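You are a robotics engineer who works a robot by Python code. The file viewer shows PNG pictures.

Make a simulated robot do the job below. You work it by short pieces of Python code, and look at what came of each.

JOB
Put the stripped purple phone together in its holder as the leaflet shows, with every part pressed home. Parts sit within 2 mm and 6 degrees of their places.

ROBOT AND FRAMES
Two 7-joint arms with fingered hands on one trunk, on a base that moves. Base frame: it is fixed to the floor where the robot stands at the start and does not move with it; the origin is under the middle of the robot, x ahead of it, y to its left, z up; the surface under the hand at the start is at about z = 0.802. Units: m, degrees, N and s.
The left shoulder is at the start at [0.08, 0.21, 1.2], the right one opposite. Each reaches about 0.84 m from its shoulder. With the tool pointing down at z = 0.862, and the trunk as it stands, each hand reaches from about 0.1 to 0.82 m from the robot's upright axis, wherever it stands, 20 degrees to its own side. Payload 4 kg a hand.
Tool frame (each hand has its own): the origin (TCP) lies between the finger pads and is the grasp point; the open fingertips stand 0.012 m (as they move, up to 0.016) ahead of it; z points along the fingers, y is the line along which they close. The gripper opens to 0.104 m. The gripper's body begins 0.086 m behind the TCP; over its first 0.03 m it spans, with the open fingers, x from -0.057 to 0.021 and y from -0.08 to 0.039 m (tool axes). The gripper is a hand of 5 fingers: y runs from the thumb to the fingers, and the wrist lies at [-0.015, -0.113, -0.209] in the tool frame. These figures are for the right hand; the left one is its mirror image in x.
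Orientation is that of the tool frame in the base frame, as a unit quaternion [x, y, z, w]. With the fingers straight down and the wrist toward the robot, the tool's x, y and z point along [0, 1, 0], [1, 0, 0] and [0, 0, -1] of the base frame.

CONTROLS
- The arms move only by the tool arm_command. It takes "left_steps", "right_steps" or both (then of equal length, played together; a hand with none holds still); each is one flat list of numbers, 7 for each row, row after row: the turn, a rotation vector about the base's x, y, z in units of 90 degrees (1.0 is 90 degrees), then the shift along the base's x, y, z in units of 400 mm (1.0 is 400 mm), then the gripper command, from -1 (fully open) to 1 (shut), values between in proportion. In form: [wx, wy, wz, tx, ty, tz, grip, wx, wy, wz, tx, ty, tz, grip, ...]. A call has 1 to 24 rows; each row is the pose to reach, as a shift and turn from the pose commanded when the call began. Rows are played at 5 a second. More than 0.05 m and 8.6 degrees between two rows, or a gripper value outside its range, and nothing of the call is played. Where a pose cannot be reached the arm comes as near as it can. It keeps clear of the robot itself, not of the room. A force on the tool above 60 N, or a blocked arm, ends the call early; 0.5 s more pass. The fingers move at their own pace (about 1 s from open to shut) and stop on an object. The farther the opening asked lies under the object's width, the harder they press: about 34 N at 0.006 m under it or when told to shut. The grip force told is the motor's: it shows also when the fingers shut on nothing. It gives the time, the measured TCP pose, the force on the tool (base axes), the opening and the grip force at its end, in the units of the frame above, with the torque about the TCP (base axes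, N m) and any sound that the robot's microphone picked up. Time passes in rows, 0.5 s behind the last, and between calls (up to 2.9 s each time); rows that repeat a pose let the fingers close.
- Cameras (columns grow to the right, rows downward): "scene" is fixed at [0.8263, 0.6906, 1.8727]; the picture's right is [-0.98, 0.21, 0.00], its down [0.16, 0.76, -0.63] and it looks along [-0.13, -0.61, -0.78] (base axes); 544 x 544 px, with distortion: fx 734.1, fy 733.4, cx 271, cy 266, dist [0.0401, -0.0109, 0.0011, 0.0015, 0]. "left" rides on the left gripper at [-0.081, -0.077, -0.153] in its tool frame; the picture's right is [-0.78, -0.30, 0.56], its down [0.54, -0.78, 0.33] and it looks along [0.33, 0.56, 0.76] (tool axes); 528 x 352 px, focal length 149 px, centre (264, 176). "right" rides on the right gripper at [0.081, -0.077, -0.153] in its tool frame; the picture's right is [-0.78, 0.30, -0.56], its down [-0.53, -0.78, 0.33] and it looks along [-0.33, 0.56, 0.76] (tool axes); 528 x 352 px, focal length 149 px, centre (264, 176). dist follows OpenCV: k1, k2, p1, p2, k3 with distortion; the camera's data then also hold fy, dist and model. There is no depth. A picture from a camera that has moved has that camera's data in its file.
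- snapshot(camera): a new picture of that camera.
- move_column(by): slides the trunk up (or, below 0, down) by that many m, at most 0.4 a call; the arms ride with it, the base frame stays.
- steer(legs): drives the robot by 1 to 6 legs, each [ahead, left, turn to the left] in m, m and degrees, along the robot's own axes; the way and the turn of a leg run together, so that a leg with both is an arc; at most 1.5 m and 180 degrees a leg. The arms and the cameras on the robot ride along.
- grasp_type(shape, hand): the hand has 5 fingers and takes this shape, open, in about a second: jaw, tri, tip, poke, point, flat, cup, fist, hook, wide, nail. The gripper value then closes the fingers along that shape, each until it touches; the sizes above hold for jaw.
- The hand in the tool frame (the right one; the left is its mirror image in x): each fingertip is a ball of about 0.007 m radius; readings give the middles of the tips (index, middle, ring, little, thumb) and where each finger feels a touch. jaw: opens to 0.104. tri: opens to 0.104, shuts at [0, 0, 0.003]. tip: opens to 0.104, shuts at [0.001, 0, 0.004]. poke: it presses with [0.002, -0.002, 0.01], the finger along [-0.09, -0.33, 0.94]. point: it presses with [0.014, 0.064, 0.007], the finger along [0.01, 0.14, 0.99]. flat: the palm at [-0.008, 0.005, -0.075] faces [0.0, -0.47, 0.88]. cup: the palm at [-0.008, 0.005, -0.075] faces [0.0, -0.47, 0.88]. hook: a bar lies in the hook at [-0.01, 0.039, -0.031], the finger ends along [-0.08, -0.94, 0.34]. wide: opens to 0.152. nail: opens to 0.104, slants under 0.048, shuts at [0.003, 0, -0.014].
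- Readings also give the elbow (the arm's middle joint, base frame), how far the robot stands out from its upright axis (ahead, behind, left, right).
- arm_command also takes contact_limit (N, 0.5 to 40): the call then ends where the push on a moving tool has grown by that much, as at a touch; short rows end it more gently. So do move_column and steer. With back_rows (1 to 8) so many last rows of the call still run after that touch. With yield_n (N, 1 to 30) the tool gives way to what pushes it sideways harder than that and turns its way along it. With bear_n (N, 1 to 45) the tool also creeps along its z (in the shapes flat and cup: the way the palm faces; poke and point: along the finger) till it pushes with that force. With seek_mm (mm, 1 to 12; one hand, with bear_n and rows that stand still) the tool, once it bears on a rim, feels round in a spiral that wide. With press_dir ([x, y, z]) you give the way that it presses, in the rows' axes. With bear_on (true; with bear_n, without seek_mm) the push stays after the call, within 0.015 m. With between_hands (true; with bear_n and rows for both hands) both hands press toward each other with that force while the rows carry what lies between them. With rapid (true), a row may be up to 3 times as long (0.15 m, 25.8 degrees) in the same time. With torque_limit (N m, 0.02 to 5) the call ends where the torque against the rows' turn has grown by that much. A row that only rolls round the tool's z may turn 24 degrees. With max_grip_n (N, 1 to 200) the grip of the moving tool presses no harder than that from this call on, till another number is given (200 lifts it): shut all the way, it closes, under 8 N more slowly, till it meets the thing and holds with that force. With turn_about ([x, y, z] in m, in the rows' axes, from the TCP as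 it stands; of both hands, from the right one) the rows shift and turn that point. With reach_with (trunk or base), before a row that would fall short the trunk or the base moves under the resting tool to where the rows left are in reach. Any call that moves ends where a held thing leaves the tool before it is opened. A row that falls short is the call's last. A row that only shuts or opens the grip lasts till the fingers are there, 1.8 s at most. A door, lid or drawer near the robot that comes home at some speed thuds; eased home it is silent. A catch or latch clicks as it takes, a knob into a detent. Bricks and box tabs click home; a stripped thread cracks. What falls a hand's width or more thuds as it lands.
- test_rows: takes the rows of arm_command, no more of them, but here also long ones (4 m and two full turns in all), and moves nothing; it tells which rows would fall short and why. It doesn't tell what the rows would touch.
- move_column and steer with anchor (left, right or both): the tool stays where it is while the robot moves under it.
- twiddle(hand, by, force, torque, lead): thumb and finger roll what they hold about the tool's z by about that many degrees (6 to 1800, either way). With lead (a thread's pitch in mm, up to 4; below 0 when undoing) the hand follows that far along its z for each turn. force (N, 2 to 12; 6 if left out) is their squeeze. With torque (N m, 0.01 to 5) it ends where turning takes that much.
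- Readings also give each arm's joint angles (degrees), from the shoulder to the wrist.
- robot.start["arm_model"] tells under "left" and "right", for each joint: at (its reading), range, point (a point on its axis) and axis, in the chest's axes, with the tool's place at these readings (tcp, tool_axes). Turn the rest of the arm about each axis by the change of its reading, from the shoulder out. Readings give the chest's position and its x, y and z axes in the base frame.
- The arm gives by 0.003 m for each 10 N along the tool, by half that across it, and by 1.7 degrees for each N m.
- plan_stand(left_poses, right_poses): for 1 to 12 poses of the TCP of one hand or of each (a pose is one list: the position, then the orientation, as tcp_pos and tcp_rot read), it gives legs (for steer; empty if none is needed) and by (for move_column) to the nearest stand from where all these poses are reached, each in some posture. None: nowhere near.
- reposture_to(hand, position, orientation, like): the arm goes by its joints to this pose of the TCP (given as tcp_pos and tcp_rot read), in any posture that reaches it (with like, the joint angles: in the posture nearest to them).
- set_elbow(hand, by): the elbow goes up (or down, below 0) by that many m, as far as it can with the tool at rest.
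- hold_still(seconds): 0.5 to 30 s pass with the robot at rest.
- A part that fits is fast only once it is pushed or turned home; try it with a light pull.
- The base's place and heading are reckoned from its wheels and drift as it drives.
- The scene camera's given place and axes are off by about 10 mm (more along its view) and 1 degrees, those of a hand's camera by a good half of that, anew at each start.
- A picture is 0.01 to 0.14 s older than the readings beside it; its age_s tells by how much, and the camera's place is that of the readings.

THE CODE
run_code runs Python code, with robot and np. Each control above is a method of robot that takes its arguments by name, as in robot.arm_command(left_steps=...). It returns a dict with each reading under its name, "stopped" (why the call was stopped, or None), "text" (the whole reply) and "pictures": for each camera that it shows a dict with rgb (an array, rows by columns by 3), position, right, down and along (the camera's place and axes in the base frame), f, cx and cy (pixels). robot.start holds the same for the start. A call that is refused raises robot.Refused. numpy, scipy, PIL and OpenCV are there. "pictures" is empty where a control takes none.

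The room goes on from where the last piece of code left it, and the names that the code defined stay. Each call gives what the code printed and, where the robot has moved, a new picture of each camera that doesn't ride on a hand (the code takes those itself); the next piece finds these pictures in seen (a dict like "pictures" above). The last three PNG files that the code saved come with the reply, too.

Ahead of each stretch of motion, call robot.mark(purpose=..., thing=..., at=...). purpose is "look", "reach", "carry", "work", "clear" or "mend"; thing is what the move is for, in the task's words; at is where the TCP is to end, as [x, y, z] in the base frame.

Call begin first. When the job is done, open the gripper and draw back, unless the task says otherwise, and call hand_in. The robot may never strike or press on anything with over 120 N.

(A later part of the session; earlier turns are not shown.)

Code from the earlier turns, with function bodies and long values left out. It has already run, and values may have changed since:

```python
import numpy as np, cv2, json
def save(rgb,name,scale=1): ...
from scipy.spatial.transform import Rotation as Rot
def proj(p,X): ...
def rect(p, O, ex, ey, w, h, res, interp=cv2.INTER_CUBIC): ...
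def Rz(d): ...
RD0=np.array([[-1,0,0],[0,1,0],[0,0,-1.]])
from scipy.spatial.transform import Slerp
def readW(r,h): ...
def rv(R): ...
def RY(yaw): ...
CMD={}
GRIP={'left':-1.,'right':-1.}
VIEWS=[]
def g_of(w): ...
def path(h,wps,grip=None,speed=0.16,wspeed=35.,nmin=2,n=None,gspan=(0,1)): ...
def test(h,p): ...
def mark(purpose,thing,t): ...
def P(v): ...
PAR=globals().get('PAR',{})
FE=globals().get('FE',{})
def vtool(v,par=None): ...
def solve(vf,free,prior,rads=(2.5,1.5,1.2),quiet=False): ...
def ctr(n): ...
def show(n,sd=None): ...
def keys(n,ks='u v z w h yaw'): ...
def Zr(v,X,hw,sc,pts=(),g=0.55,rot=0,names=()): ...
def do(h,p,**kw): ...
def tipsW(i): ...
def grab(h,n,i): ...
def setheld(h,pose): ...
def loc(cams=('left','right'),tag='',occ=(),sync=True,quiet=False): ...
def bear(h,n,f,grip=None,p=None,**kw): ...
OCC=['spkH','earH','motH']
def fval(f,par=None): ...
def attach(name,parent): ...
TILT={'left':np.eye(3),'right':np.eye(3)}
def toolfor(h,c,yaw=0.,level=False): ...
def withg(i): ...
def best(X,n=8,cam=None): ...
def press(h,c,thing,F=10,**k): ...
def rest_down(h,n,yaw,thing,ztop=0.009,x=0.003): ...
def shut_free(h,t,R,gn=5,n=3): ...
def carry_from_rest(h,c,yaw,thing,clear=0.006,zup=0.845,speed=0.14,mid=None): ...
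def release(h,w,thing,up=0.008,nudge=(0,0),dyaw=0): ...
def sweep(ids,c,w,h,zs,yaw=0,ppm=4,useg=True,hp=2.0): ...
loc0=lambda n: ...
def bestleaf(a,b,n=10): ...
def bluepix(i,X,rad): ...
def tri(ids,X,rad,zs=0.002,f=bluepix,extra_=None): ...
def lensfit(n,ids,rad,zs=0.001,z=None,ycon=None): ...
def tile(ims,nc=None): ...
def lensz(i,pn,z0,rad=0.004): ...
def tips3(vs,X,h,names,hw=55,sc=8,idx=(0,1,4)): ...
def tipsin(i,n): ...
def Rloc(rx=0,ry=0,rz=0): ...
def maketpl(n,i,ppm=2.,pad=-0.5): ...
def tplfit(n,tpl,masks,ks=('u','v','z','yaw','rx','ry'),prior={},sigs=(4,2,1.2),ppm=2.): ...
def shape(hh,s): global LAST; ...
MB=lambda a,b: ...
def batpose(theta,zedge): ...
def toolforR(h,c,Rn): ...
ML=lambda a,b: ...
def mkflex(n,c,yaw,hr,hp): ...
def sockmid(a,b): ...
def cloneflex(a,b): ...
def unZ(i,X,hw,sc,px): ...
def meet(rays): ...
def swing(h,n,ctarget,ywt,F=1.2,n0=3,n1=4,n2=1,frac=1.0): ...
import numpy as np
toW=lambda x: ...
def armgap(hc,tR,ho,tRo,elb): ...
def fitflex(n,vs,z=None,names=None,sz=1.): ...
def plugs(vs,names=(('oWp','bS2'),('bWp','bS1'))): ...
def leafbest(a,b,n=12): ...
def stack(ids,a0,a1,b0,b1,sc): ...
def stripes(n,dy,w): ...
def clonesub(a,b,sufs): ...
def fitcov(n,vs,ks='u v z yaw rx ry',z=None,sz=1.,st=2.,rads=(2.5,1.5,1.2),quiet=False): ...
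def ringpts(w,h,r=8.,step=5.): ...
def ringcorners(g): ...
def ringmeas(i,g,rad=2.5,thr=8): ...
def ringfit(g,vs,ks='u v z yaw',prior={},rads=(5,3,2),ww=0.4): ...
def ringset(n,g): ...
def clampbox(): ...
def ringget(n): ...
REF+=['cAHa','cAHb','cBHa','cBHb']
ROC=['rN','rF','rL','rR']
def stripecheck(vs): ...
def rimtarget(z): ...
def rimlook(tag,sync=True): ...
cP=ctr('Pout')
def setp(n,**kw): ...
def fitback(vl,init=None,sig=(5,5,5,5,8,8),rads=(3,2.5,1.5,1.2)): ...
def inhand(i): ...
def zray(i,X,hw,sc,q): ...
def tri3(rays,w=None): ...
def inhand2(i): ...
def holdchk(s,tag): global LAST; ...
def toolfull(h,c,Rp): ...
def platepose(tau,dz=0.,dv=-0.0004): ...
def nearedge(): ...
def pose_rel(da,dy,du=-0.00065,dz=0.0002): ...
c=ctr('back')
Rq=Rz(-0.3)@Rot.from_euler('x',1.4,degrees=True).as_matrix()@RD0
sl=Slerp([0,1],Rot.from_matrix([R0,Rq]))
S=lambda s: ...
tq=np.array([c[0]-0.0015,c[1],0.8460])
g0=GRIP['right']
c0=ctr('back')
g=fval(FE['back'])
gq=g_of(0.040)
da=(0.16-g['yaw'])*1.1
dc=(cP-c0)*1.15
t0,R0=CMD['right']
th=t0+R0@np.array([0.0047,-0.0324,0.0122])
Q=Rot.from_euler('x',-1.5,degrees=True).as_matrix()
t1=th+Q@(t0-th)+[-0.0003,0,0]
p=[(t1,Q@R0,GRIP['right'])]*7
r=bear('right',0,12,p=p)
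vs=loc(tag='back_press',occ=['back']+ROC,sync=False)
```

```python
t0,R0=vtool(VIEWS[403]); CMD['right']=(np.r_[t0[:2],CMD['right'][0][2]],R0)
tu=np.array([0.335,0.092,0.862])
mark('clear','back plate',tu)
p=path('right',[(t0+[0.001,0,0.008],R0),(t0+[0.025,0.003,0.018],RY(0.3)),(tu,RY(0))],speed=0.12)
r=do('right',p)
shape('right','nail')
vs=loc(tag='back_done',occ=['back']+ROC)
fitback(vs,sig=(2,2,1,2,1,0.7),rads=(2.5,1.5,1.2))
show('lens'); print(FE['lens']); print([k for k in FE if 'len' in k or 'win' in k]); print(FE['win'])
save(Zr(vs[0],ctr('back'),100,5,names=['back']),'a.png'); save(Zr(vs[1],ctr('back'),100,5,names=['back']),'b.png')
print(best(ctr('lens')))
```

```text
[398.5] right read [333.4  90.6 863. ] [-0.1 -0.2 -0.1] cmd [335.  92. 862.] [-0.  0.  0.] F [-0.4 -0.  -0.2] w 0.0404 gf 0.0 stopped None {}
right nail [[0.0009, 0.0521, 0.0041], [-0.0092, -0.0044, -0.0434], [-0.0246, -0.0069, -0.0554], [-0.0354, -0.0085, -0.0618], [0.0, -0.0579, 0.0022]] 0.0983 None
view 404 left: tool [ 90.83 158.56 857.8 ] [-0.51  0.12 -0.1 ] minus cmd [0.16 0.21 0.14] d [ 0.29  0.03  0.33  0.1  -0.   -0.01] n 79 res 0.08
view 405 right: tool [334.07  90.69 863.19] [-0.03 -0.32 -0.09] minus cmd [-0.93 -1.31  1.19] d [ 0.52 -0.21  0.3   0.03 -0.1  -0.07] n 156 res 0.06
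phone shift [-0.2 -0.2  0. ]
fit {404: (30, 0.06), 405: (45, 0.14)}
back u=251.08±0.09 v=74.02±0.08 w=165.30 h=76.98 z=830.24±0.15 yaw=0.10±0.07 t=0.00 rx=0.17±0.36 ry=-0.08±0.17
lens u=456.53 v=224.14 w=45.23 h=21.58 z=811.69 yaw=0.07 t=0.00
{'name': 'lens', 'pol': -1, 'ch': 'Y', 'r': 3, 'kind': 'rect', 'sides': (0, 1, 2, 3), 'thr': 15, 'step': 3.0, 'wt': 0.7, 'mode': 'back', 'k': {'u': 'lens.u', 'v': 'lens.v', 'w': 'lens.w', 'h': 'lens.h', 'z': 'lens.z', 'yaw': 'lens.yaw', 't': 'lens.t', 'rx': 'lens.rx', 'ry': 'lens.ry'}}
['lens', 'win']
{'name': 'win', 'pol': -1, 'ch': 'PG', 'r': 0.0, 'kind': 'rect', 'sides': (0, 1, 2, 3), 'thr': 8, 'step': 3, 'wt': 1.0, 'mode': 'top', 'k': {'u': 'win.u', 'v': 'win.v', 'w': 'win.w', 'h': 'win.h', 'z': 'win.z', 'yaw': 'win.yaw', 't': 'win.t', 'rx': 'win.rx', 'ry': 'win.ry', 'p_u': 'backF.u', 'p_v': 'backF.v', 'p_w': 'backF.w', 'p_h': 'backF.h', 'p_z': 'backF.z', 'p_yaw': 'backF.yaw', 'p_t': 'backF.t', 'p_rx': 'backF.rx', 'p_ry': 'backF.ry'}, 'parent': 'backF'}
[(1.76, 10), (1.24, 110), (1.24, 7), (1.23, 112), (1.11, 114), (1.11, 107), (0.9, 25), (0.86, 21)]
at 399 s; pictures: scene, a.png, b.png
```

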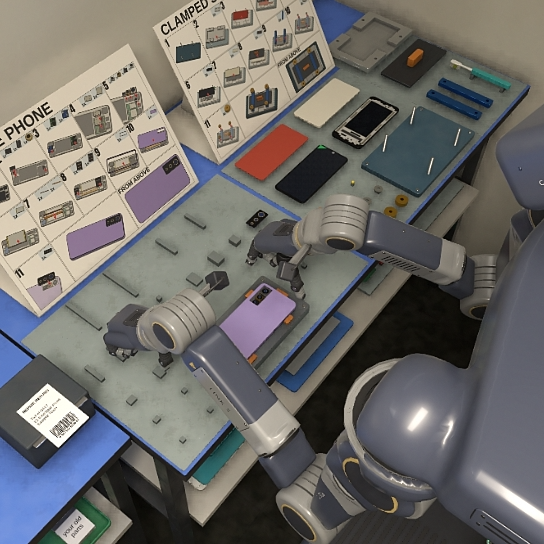

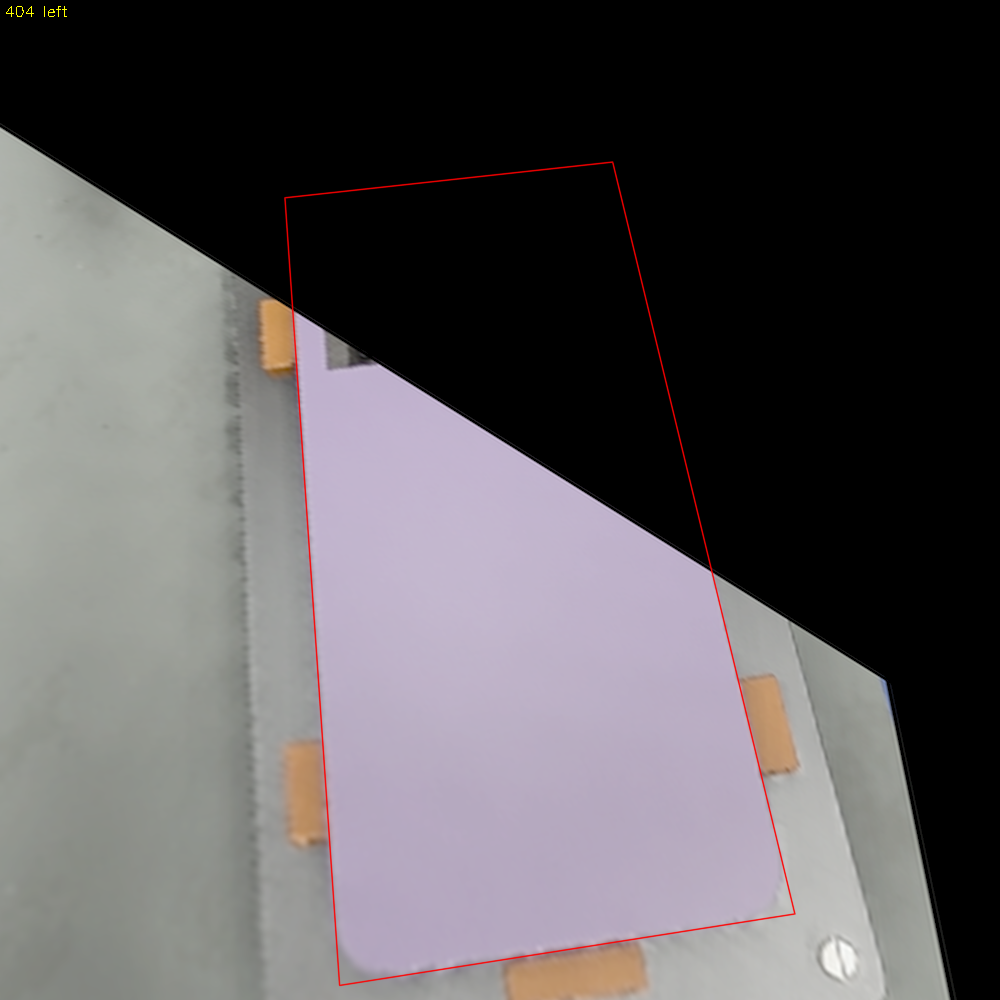

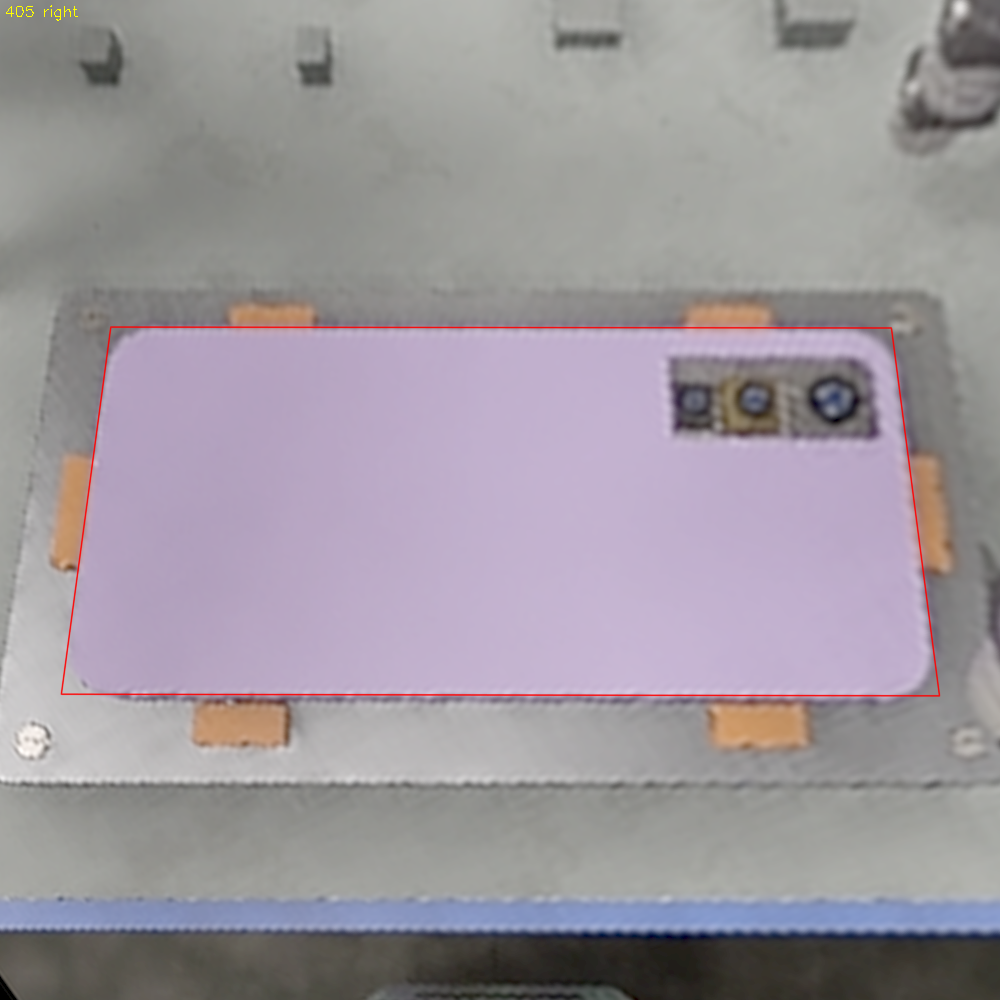

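```python
attach('win','back')
setp('back',rx=0,ry=0)
show('win'); print(ctr('win')*1000, {k:PAR[FE['win']['k'][k]] for k in ('u','v','z','w','h','yaw')})
VIEWS[405]['occ']=[o for o in VIEWS[405]['occ'] if o not in OCC+ROC+['back']]
sd=solve({405:['win']},keys('win','u v w h'),{},rads=(2,1.2)); show('win',sd); print(ctr('win')*1000)
def topv(i,c,hw,hh,sc,g=0.6):
    O=c+[-hw/1000,hh/1000,0]; im=rect(P(VIEWS[i]),O,np.array([1.,0,0]),np.array([0,-1.,0]),2*hw/1000,2*hh/1000,0.001/sc,cv2.INTER_LANCZOS4); im=(255*(im/255.)**g).astype(np.uint8).copy()
    for k in range(-hw,hw+1,5): cv2.line(im,(int((k+hw)*sc),0),(int((k+hw)*sc),8 if k%10 else 16),(255,255,0),1)
    cv2.line(im,(int(hw*sc),0),(int(hw*sc),int(2*hh*sc)),(255,0,0),1); cv2.line(im,(0,int(hh*sc)),(int(2*hw*sc),int(hh*sc)),(255,0,0),1)
    return im
save(np.vstack([topv(405,ctr('win'),30,15,16),topv(10,ctr('lens'),30,15,16)]),'a.png')
save(np.hstack([Zr(i,ctr('lens'),32,8) for i in (10,110,405)]),'b.png')
```

```text
win u=307.70 v=96.97 w=42.24 h=17.62 z=830.24 yaw=0.10 t=0.00
[307.69633536  96.97162999 830.23908456] {'u': np.float64(56.65696845806727), 'v': np.float64(22.84860116968385), 'z': 0.0, 'w': np.float64(42.24002339198026), 'h': np.float64(17.620830739791923), 'yaw': 0.0}
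fit {405: (40, 0.08)}
win u=307.29±0.14 v=96.73±0.09 w=41.55±0.28 h=17.86±0.19 z=830.24 yaw=0.10 t=0.00
[307.2912602   96.7283207  830.23908456]
at 399 s; pictures: a.png, b.png
```

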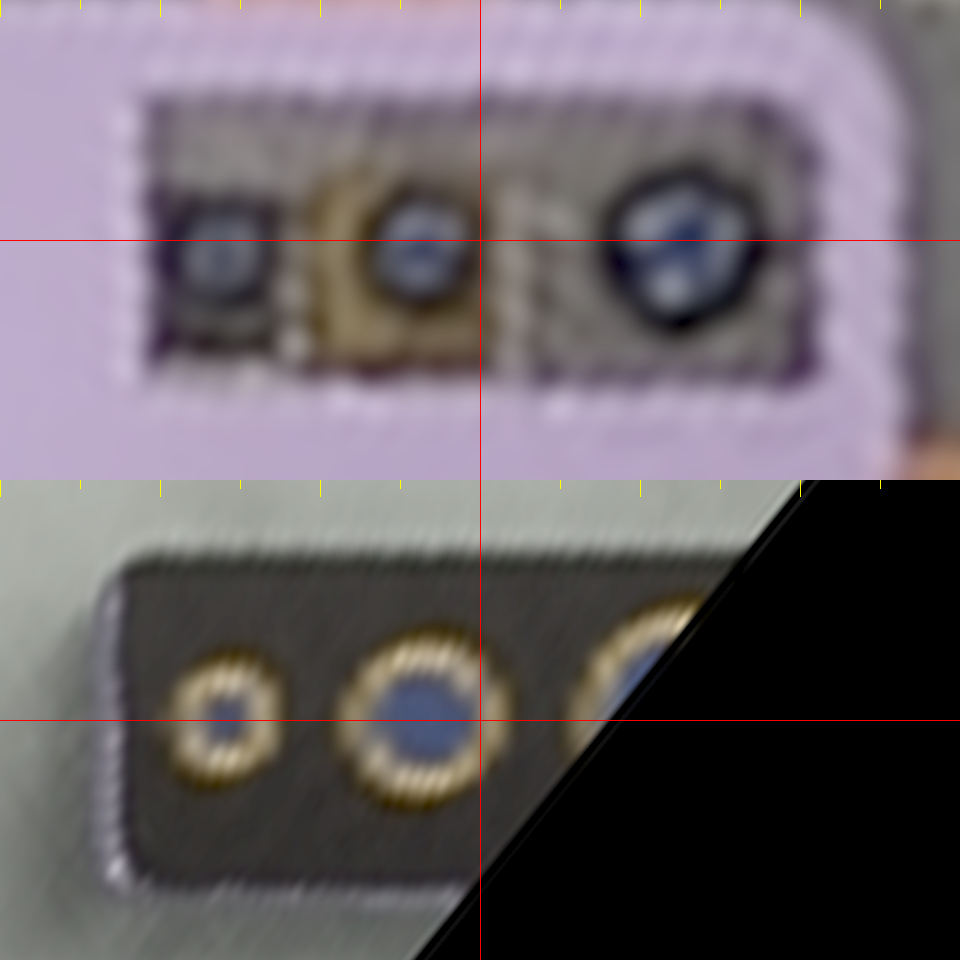

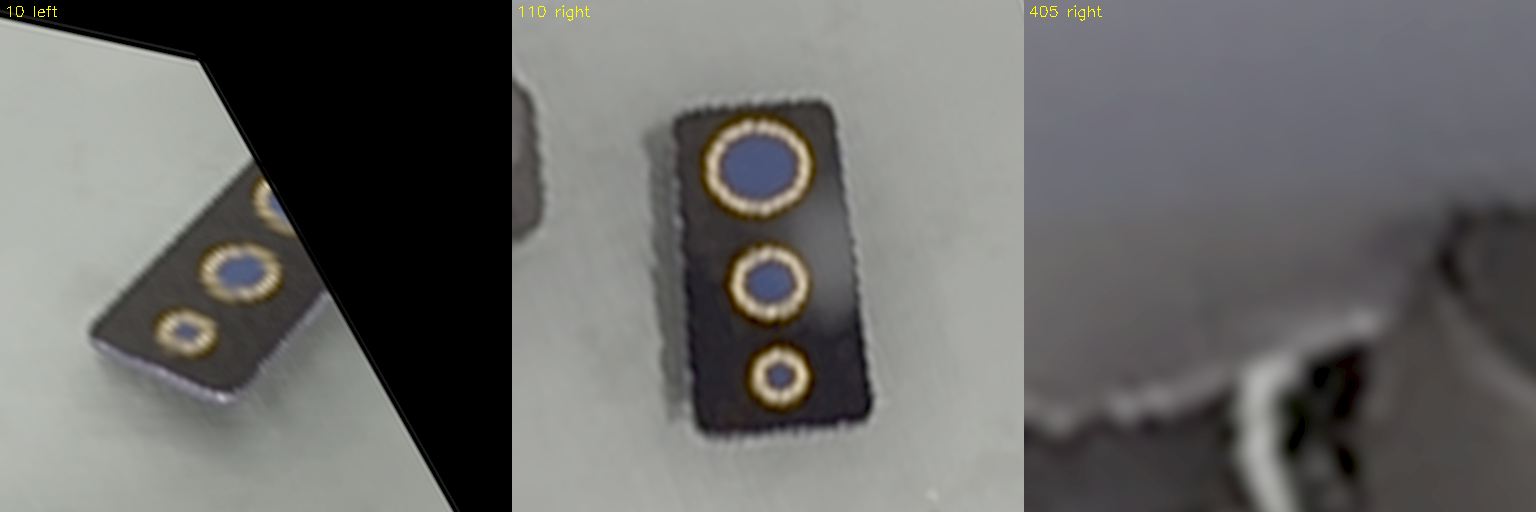

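```python
import copy
FE['lensF']=dict(FE['lens'],name='lensF',mode='sil',k=dict(FE['lens']['k'],t='lensF.t')); PAR['lensF.t']=1.6
sd=solve({i:['lensF'] for i in (10,110,7,112,114,107,25,21)},['lensF.t'],{'lensF.t':(1.6,2)},rads=(2,1.2)); show('lensF',sd)
for n in FE:
    if n[:2] in ('sh','cA','cL'): show(n)
cL_=ctr('win')+[0.0002,0,0]; print(cL_*1000)
# plate joins the references, everything under it is hidden
setp('back',rx=0,ry=0)
REF[:]=[n for n in REF if n not in ('Pspk','Pblue','Pbat','PcS','PcM','PcL','Pmain','Pfront','Pear','Pmot')]+['back']
OCC[:]=[]
print(REF)
c=ctr('lens'); Rl=RY(0.07); tl=c-Rl@np.array([0.003,-0.0008,0]); tl[2]=c[2]-0.009
print(tl*1000)
t0,R0=CMD['right']
p=path('right',[(np.array([0.385,0.135,0.858]),RY(0.03)),(np.r_[tl[:2]+[-0.008,-0.010],0.832],Rl),(tl+[0,0,0.011],Rl)],g_of(0.028),speed=0.13,gspan=(0.0,0.6))
test('right',p)
for q in p: print((q[0]*1000).round(1),round(52*(1-q[2]),1))
```

```text
fit {10: (24, 0.06), 110: (40, 0.1), 7: (40, 0.07), 112: (40, 0.13), 114: (40, 0.13), 107: (40, 0.1), 25: (15, 0.33), 21: (16, 0.08)}
lensF u=456.53 v=224.14 w=45.23 h=21.58 z=811.69 yaw=0.07 t=0.04±0.07
shS u=160.32 v=231.59 w=18.00 h=14.00 z=804.30 yaw=-31.52 t=0.00
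shSH u=305.76 v=74.74 w=18.00 h=14.00 z=826.60 yaw=0.18 t=0.00
shB u=249.50 v=159.68 w=18.00 h=22.00 z=803.86 yaw=15.91 t=0.00
shBH u=305.64 v=53.48 w=18.00 h=22.00 z=826.60 yaw=-1.13 t=0.00
cAH u=301.91 v=62.87 w=30.16 h=49.14 z=828.51 yaw=-0.09 t=0.00
cAHa u=301.91 v=72.68 w=21.97 h=2.03 z=828.87 yaw=-0.09 t=0.00
cAHb u=301.89 v=53.08 w=22.02 h=2.04 z=828.83 yaw=-0.09 t=0.00
cLH u=320.26 v=96.72 w=16.00 h=16.00 z=828.00 yaw=0.16 t=5.00
[307.4912602   96.7283207  830.23908456]
['c1', 'c2', 'c3', 'c4', 'c5', 'c6', 'hold', 'mat', 'lens', 'back']
[459.52431461 224.94552474 802.69405418]
every row is in reach
right fingertips at the last pose, as now bent (base frame): [[0.676, -0.266, 0.808], [0.631, -0.23, 0.855], [0.617, -0.238, 0.868], [0.608, -0.245, 0.874], [0.602, -0.183, 0.811]]
[347.8 101.6 862.6] 88.2
[365.9 116.9 860.8] 72.3
[385.7 135.7 857.9] 56.5
[406.4 158.6 853.7] 40.7
[426.3 182.9 847.5] 28.0
[442.6 203.6 839.2] 28.0
[453.6 217.5 829.2] 28.0
[459.5 224.9 813.7] 28.0
at 399 s; pictures: scene
```

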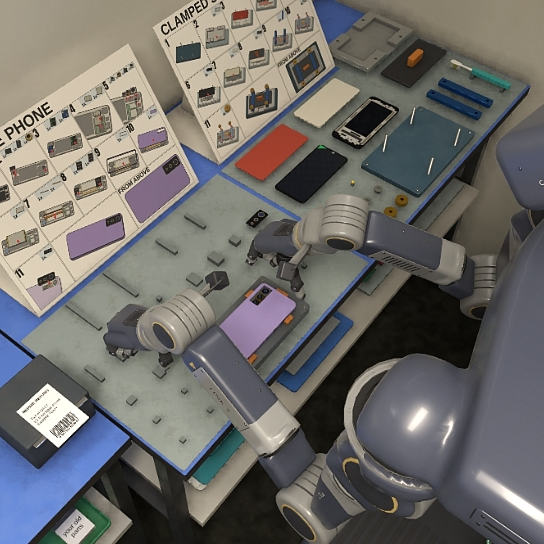

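```python
p=path('right',[(np.array([0.385,0.135,0.859]),RY(0.03)),(np.r_[tl[:2]+[-0.009,-0.011],0.836],Rl),(np.r_[tl[:2],0.8175],Rl)],g_of(0.027),speed=0.115,gspan=(0.0,0.55))
mark('reach','lens cover',tl)
r=do('right',p)
vs=loc(tag='lens_hover')
print(r['right_fingertips'][0],r['right_fingertips'][4])
save(Zr(vs[1],ctr('lens'),35,12,names=['lens']),'a.png')
sd=solve({vs[1]:['lens']},keys('lens','u v yaw'),{k:(PAR[k],0.5) for k in keys('lens','u v yaw')}); show('lens',sd)
```

```text
[401.7] right read [461.5 226.  815.4] [-0.3  0.4 -0.1] cmd [459.5 224.9 817.5] [0.  0.  0.1] F [-0.1  0.5  0.1] w 0.027 gf 0.0 stopped None {}
view 406 left: tool [ 91.07 158.57 857.73] [-0.51  0.12 -0.1 ] minus cmd [ 0.24  0.   -0.07] d [-0.04  0.4   0.31  0.1   0.04 -0.01] n 114 res 0.08
view 407 right: tool [461.79 226.   816.27] [-0.26  0.46 -0.01] minus cmd [ 2.26  1.06 -1.23] d [ 0.45  0.3   0.25  0.02 -0.01  0.02] n 72 res 0.02
phone shift [-0.2 -0.2  0. ]
[0.0026, 0.0194, -0.0141] [0.0019, -0.0225, -0.0149]
fit {407: (18, 0.04)}
lens u=456.49±0.28 v=224.12±0.16 w=45.23 h=21.58 z=811.69 yaw=0.12±0.42 t=0.00
at 402 s; pictures: scene, a.png
```

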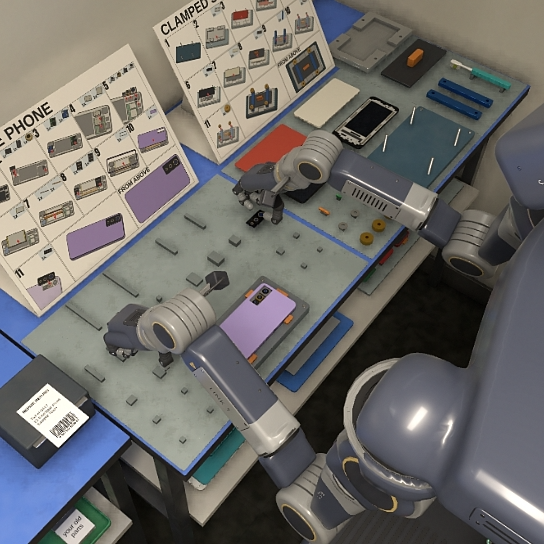

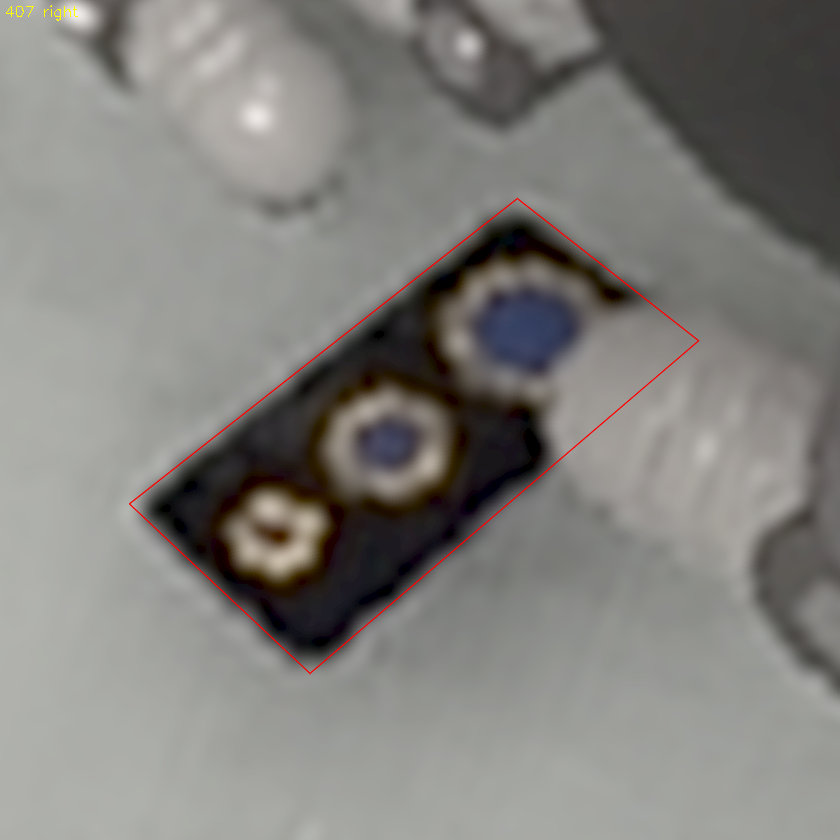

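```python
TILT['right']=Rot.from_euler('x',2.0,degrees=True).as_matrix()
c=ctr('lens'); Rl=TILT['right']@RY(0.1); tl=c-Rl@np.array([0.0023,-0.0012,-0.0095])
mark('reach','lens cover',tl)
p=path('right',[(tl,Rl)],n=4); r=do('right',p+[p[-1]])
vs=loc(tag='lens_down'); t1,R1=vtool(VIEWS[vs[1]]); print('part in tool frame',((ctr('lens')-t1)@R1*1000).round(1),'miss',((t1-tl)*1000).round(2))
print(r['right_fingertips'][0],r['right_fingertips'][4])
save(Zr(vs[1],ctr('lens'),35,12,names=['lens']),'a.png')
```

```text
[403.0] right read [458.  224.2 801.9] [ 2.  -0.3 -0.1] cmd [458.8 225.7 802.2] [ 2.  -0.   0.1] F [ 0.4 -0.5  0.5] w 0.0268 gf 0.1 stopped None {}
view 408 left: tool [ 91.01 158.51 857.76] [-0.5   0.12 -0.08] minus cmd [-0.06 -0.06  0.03] d [-0.11  0.34  0.34  0.11  0.04  0.  ] n 114 res 0.08
view 409 right: tool [457.89 224.84 801.62] [ 2.03 -0.2  -0.01] minus cmd [-0.9  -0.82 -0.62] d [ 0.38 -0.07 -0.03  0.03 -0.    0.01] n 60 res 0.03
phone shift [-0.2 -0.2  0. ]
part in tool frame [  1.4  -0.4 -10.1] miss [-0.9  -0.82 -0.62]
[0.0014, 0.0207, -0.013] [0.0022, -0.0221, -0.0154]
at 403 s; pictures: scene, a.png
```

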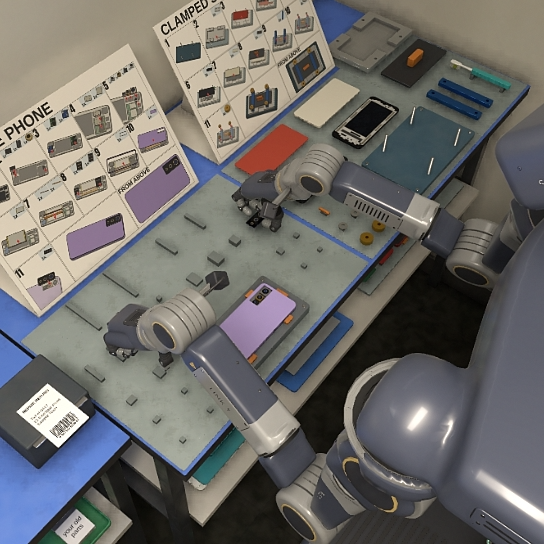

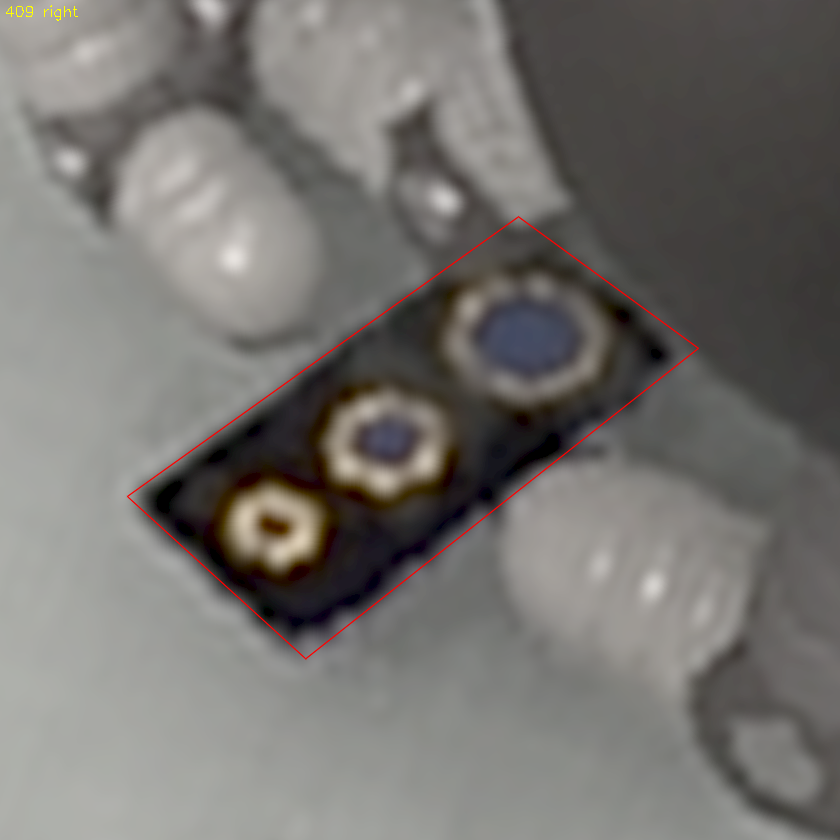

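```python
REF.remove('lens')
ts=t1+(tl-t1)*np.array([0.6,0.5,0.6])
r=shut_free('right',ts,Rl,gn=4,n=3)
vs=loc(tag='lens_shut',occ=['lens'])
def fitlens(vl,sig=(1.5,1.5,0.7,3,3,3),rads=(2.5,1.5,1.2)):
    ks=keys('lens','u v z yaw rx ry'); sd=solve({i:['lens'] for i in vl},ks,{k:(PAR[k],s) for k,s in zip(ks,sig)},rads=rads); show('lens',sd)
FE['lens']['mode']='top'
fitlens([vs[1]])
t1,R1=vtool(VIEWS[vs[1]]); print('part in tool frame',((ctr('lens')-t1)@R1*1000).round(1))
save(Zr(vs[1],ctr('lens'),35,12,names=['lens']),'a.png'); save(Zr(vs[1],ctr('lens'),35,12),'b.png')
```

```text
[404.1] right read [458.2 225.4 803.2] [ 2.  -0.3 -0.1] cmd [458.4 225.2 802. ] [ 2.  -0.   0.1] F [-0.6  0.7 -0.1] w 0.0177 gf 4.3 stopped None {'left_mean force': [0.13, 0.07, -0.13], 'right_mean force': [0.05, 0.06, 0.52], 'right_touch': [[-0.0003, 0.0092, -0.009], None, None, None, [0.0034, -0.0118, -0.0087]]}
[0.0035, 0.0156, -0.014] [0.0027, -0.0182, -0.0148]
view 410 left: tool [ 91.01 158.57 857.67] [-0.52  0.11 -0.09] minus cmd [ 0.    0.06 -0.09] d [-0.1   0.34  0.35  0.1   0.03  0.  ] n 115 res 0.09
view 411 right: tool [458.83 225.43 802.65] [ 2.01 -0.22 -0.01] minus cmd [0.4  0.18 0.66] d [ 0.43 -0.27  0.23  0.01 -0.    0.04] n 48 res 0.02
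phone shift [-0.2 -0.2  0. ]
fit {411: (26, 0.05)}
lens u=456.70±0.36 v=223.09±0.41 w=45.23 h=21.58 z=811.74±0.64 yaw=-1.14±0.81 t=0.00 rx=3.04±1.45 ry=0.49±1.05
part in tool frame [ 2.1 -2.  -9.2]
at 404 s; pictures: scene, a.png, b.png
```

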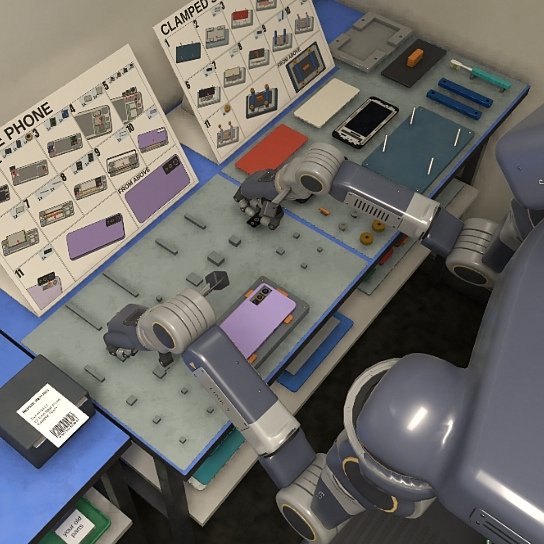

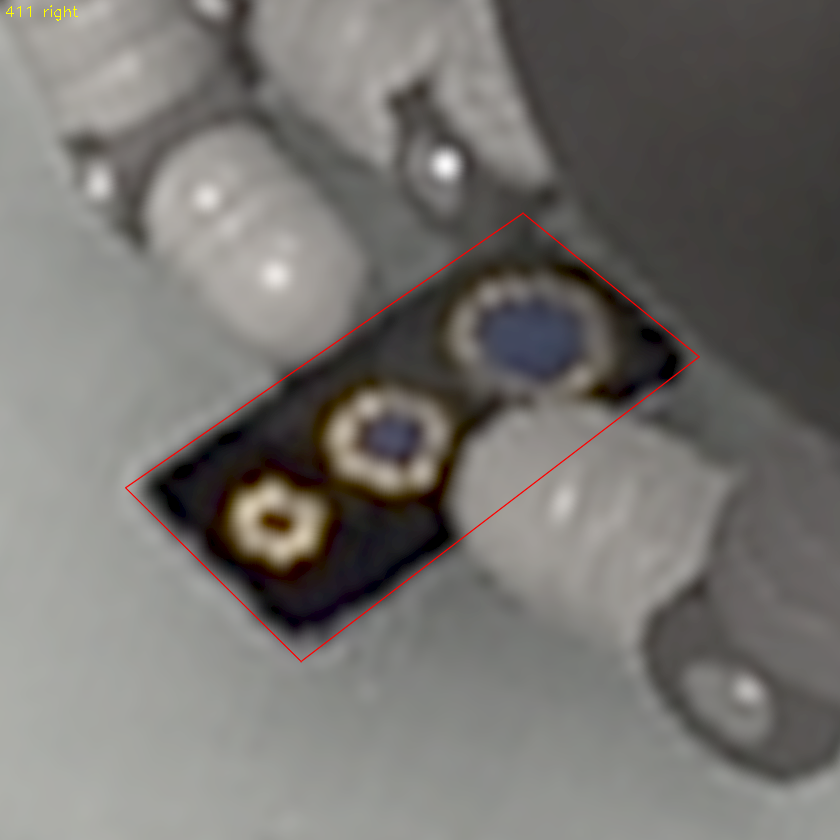

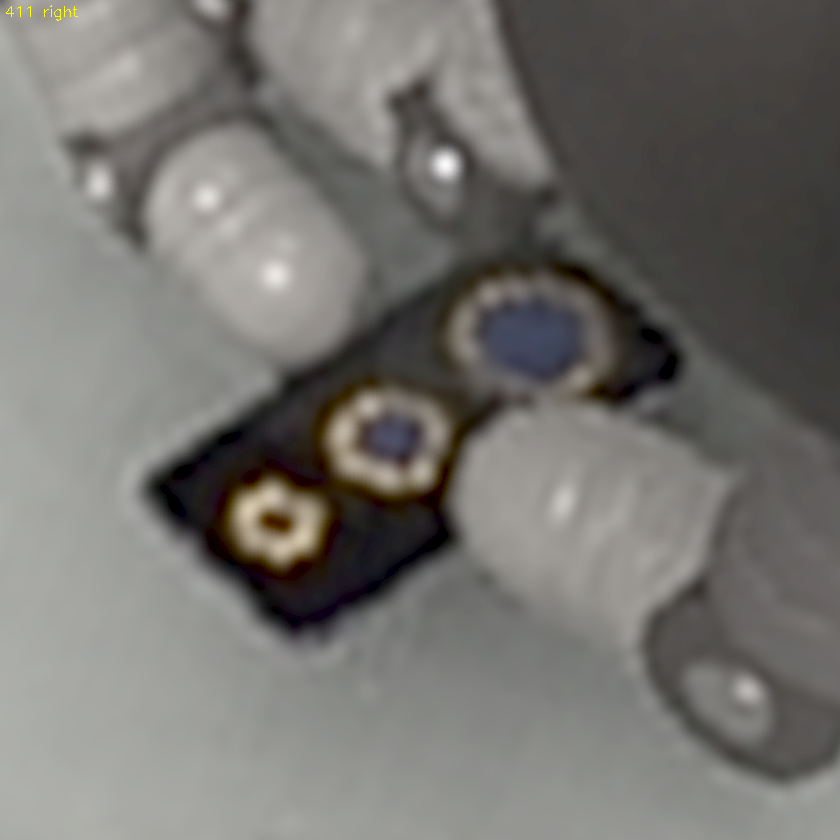

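```python
FE['lens']['mode']='back'
from scipy.optimize import minimize
from scipy.ndimage import map_coordinates, gaussian_filter
gx,gy=np.meshgrid(np.arange(-21.5,21.6,0.5),np.arange(-9.5,9.6,0.5)); GP=np.c_[gx.ravel(),gy.ravel(),0*gx.ravel()]/1000
MK=~((GP[:,1]<-0.0015)&(GP[:,0]>-0.010)&(GP[:,0]<0.016))&(GP[:,1]>-0.008)&~((GP[:,1]>0.0075)&(np.abs(GP[:,0])<0.010))
def lsamp(i,c,R,mk=None):
    q=proj(VIEWS[i]['pose'],c+GP[MK if mk is None else mk]@R.T); im=gaussian_filter(VIEWS[i]['rgb'].astype(float),(0.5,0.5,0))
    return np.concatenate([map_coordinates(im[...,k],[q[:,1],q[:,0]],order=3) for k in (0,2)])
cref=np.array([456.51,224.13,811.69])/1000; Rref=Rz(0.09)
TPL=(lsamp(409,cref,Rref)+lsamp(407,cref,Rref))/2
def ncc(a,b): a=a-a.mean(); b=b-b.mean(); return a@b/np.sqrt((a@a)*(b@b))
def tfit(i,z=None,rx=0.,ry=0.,setit=True):
    g=fval(FE['lens']); z=g['z'] if z is None else z; Rt=Rot.from_rotvec(np.radians([rx,ry,0])).as_matrix()
    f=lambda x: -ncc(TPL,lsamp(i,np.array([x[0],x[1],z])/1000,Rz(x[2])@Rt))
    x0=np.array([g['u'],g['v'],g['yaw']]); s=minimize(f,x0,method='Nelder-Mead',options=dict(initial_simplex=x0+np.vstack([np.zeros(3),np.diag([0.7,0.7,1.5])]),xatol=0.01,fatol=1e-5))
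    print('tfit',i,s.x.round(2),'z',round(z,2),'ncc',round(-s.fun,3))
    if setit: setp('lens',u=s.x[0],v=s.x[1],z=z,yaw=s.x[2],rx=rx,ry=ry)
    return s.x
setp('lens',u=456.5,v=224.1,z=811.69,yaw=0.09,rx=0,ry=0)
tfit(407,811.69,setit=False); tfit(409,811.69,setit=False)
tfit(411,811.7,setit=False); tfit(411,812.6,setit=False); tfit(411,812.1)
grab('right','lens',411)
def lens_target(dz): return np.r_[cL_[:2],cL_[2]+dz]
cT=lens_target(0.0032)
t,R=toolfor('right',cT+[0,0,0.005],0.12); print(t*1000,rv(R))
t0,R0=CMD['right']
p0=[(t0+[0,0,0.004],R0,GRIP['right']),(t0+[0,0,0.012],R0,GRIP['right'])]
sv=CMD['right']; CMD['right']=(p0[-1][0],R0)
p=p0+path('right',[(np.r_[t0[:2]*.9+t[:2]*.1,0.832],R0),(np.r_[t0[:2]*.5+t[:2]*.5,0.843],R),(np.r_[t0[:2]*.12+t[:2]*.88,0.840],R),(t,R)],speed=0.12); CMD['right']=sv
test('right',p)
camL=CMD['left'][0]+CMD['left'][1]@np.array([-0.081,-0.077,-0.153])
for q in p: print((q[0]*1000).round(1),round(1000*np.linalg.norm(q[0]+q[1]@np.array([0.081,-0.077,-0.153])-camL)))
```

```text
tfit 407 [456.55 224.23   0.54] z 811.69 ncc 0.954
tfit 409 [4.5649e+02 2.2420e+02 4.2000e-01] z 811.69 ncc 0.955
tfit 411 [457.11 223.24  -0.69] z 811.7 ncc 0.938
tfit 411 [456.68 222.72  -0.71] z 812.6 ncc 0.934
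tfit 411 [456.92 223.01  -0.7 ] z 812.1 ncc 0.937
in hand [ 1.87 -2.09 -9.53] yaw -0.69
[309.32861166  99.1749485  828.98536544] [ 1.99996629 -0.01422055  0.81469488]
every row is in reach
right fingertips at the last pose, as now bent (base frame): [[0.684, -0.041, 0.843], [0.662, -0.034, 0.879], [0.647, -0.042, 0.887], [0.638, -0.049, 0.892], [0.662, -0.016, 0.843]]
[458.8 225.4 806.7] 221
[458.8 225.4 814.7] 219
[450.2 218.1 826.9] 206
[436.8 206.8 834.6] 190
[418.3 191.2 839.4] 169
[396.8 173.1 842.5] 146
[375.2 154.8 842.9] 125
[354.2 137.  842.2] 108
[335.2 121.  840.8] 97
[320.1 108.2 837.2] 92
[309.3  99.2 829. ] 94
at 404 s; pictures: scene
```

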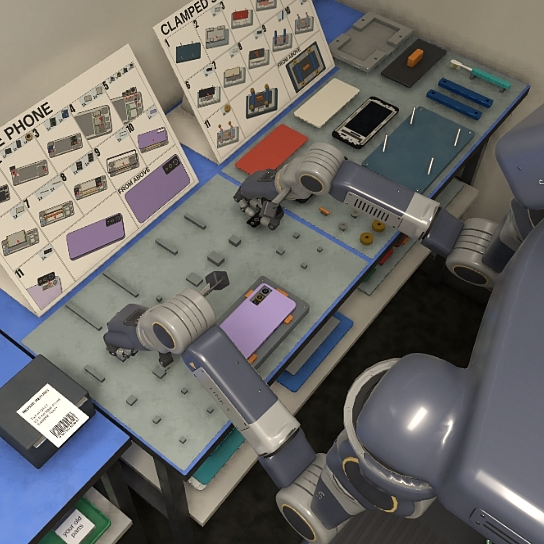

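```python
setp('lens',yaw=-1.1); grab('right','lens',411)
t,R=toolfor('right',cT+[0,0,0.005],0.12)
t0,R0=CMD['right']
p0=[(t0+[0,0,0.004],R0,GRIP['right']),(t0+[0,0,0.012],R0,GRIP['right'])]
sv=CMD['right']; CMD['right']=(p0[-1][0],R0)
p=p0+path('right',[(np.r_[t0[:2]*.9+t[:2]*.1,0.832],R0),(np.r_[t0[:2]*.5+t[:2]*.5,0.843],R),(np.r_[t0[:2]*.12+t[:2]*.88,0.840],R),(t,R)],speed=0.11); CMD['right']=sv
mark('carry','lens cover',t-[0,0,0.005])
r=do('right',p)
setheld('right',readW(r,'right'))
vs=loc(tag='lens_over',occ=['lens'])
setheld('right',vtool(VIEWS[vs[1]])); show('lens')
tfit(vs[1],setit=False)
save(Zr(vs[1],ctr('lens'),40,11,names=['lens','win']),'a.png')
```

```text
in hand [ 1.87 -2.09 -9.53] yaw -1.09
[406.9] right read [307.5  99.1 828.3] [2.3 0.1 1.2] cmd [309.3  99.2 829. ] [ 2.  -0.   1.2] F [-1.  -0.4 -0.5] w 0.0141 gf 4.5 stopped None {'right_touch': [[0.0002, 0.0086, -0.0077], None, None, None, [0.004, -0.0119, -0.0082]]}
view 412 left: tool [ 90.65 158.43 857.69] [-0.48  0.11 -0.1 ] minus cmd [-0.36 -0.14  0.03] d [-0.01  0.36  0.29  0.13  0.04 -0.01] n 111 res 0.1
view 413 right: tool [307.35  98.83 829.06] [2.26 0.06 1.28] minus cmd [-1.96 -0.36  0.07] d [ 0.52 -0.49  0.43  0.05 -0.1  -0.07] n 183 res 0.07
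phone shift [-0.2 -0.2  0. ]
lens u=305.55 v=96.33 w=45.23 h=21.58 z=838.50 yaw=0.19 t=0.00 rx=0.24 ry=0.27
tfit 413 [304.48  95.52  -1.51] z 838.5 ncc 0.879
at 407 s; pictures: scene, a.png
```

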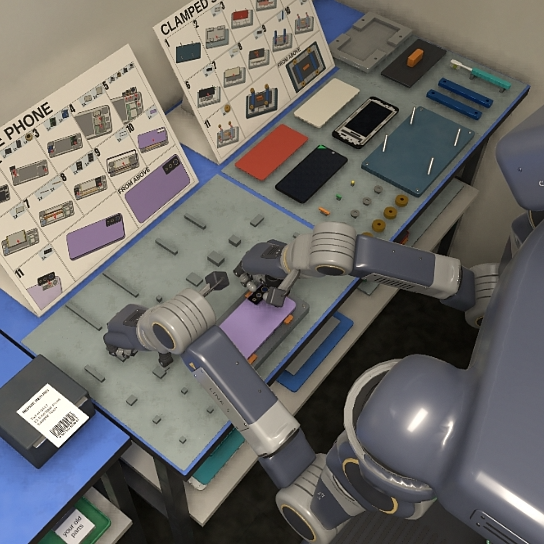

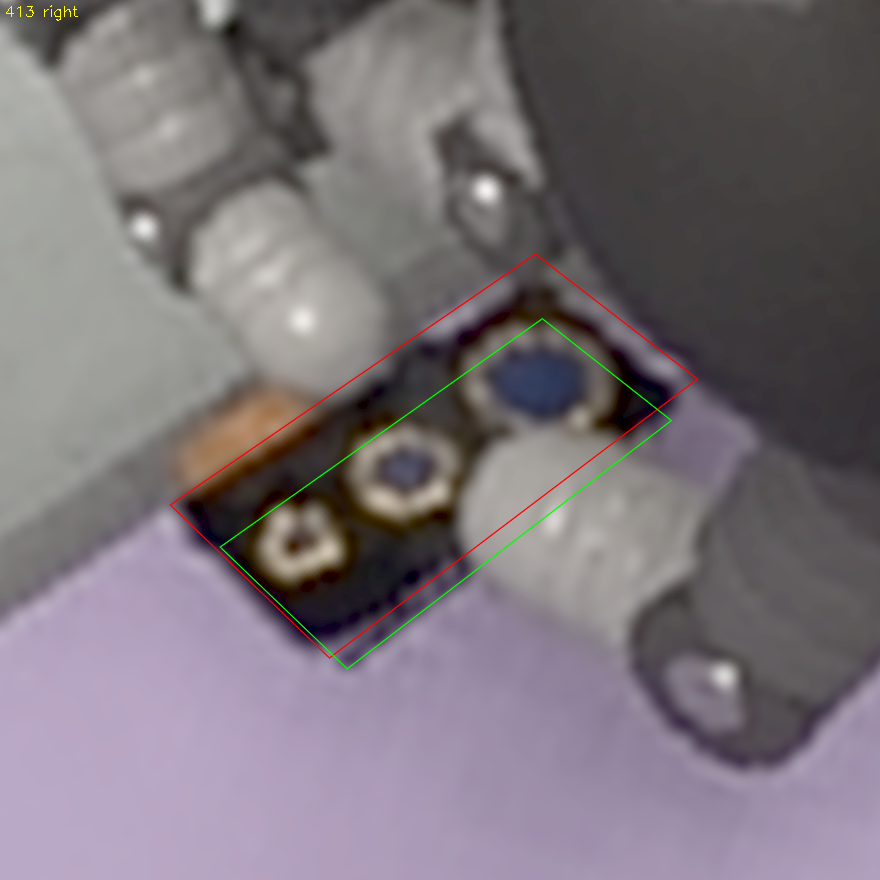

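```python
FE['lens']['mode']='top'
v2=loc(tag='lens_over',occ=['lens'],quiet=True,sync=False)
setp('lens',u=305.2,v=96.2,z=837.3,yaw=-1.5,rx=0,ry=0)
fitlens(vs+v2,sig=(1.5,1.5,1.5,3,6,6))
g=fval(FE['lens']); tfit(vs[1],rx=g['rx'],ry=g['ry'],setit=False)
t1,R1=vtool(VIEWS[vs[1]]); print('part in tool frame',((ctr('lens')-t1)@R1*1000).round(1))
print(r['right_fingertips'][0],r['right_fingertips'][4])
save(np.hstack([Zr(vs[0],ctr('lens'),35,10,names=['lens','win']),Zr(vs[1],ctr('lens'),35,10,names=['lens'])]),'a.png')
save(np.hstack([Zr(vs[0],ctr('lens')-[0.018,0,0],18,20),Zr(vs[1],ctr('lens')-[0.018,0,0],18,20)]),'b.png')
```

```text
fit {412: (4, 0.21), 413: (25, 0.12), 414: (4, 0.21), 415: (25, 0.12)}
lens u=305.59±0.23 v=96.69±0.24 w=45.23 h=21.58 z=834.59±0.48 yaw=-1.40±0.53 t=0.00 rx=11.96±1.64 ry=2.39±0.80
tfit 413 [306.13  97.42  -1.53] z 834.59 ncc 0.875
part in tool frame [ 1.8 -1.9 -5.6]
[0.0026, 0.0136, -0.0137] [0.0029, -0.0166, -0.0148]
at 407 s; pictures: a.png, b.png
```

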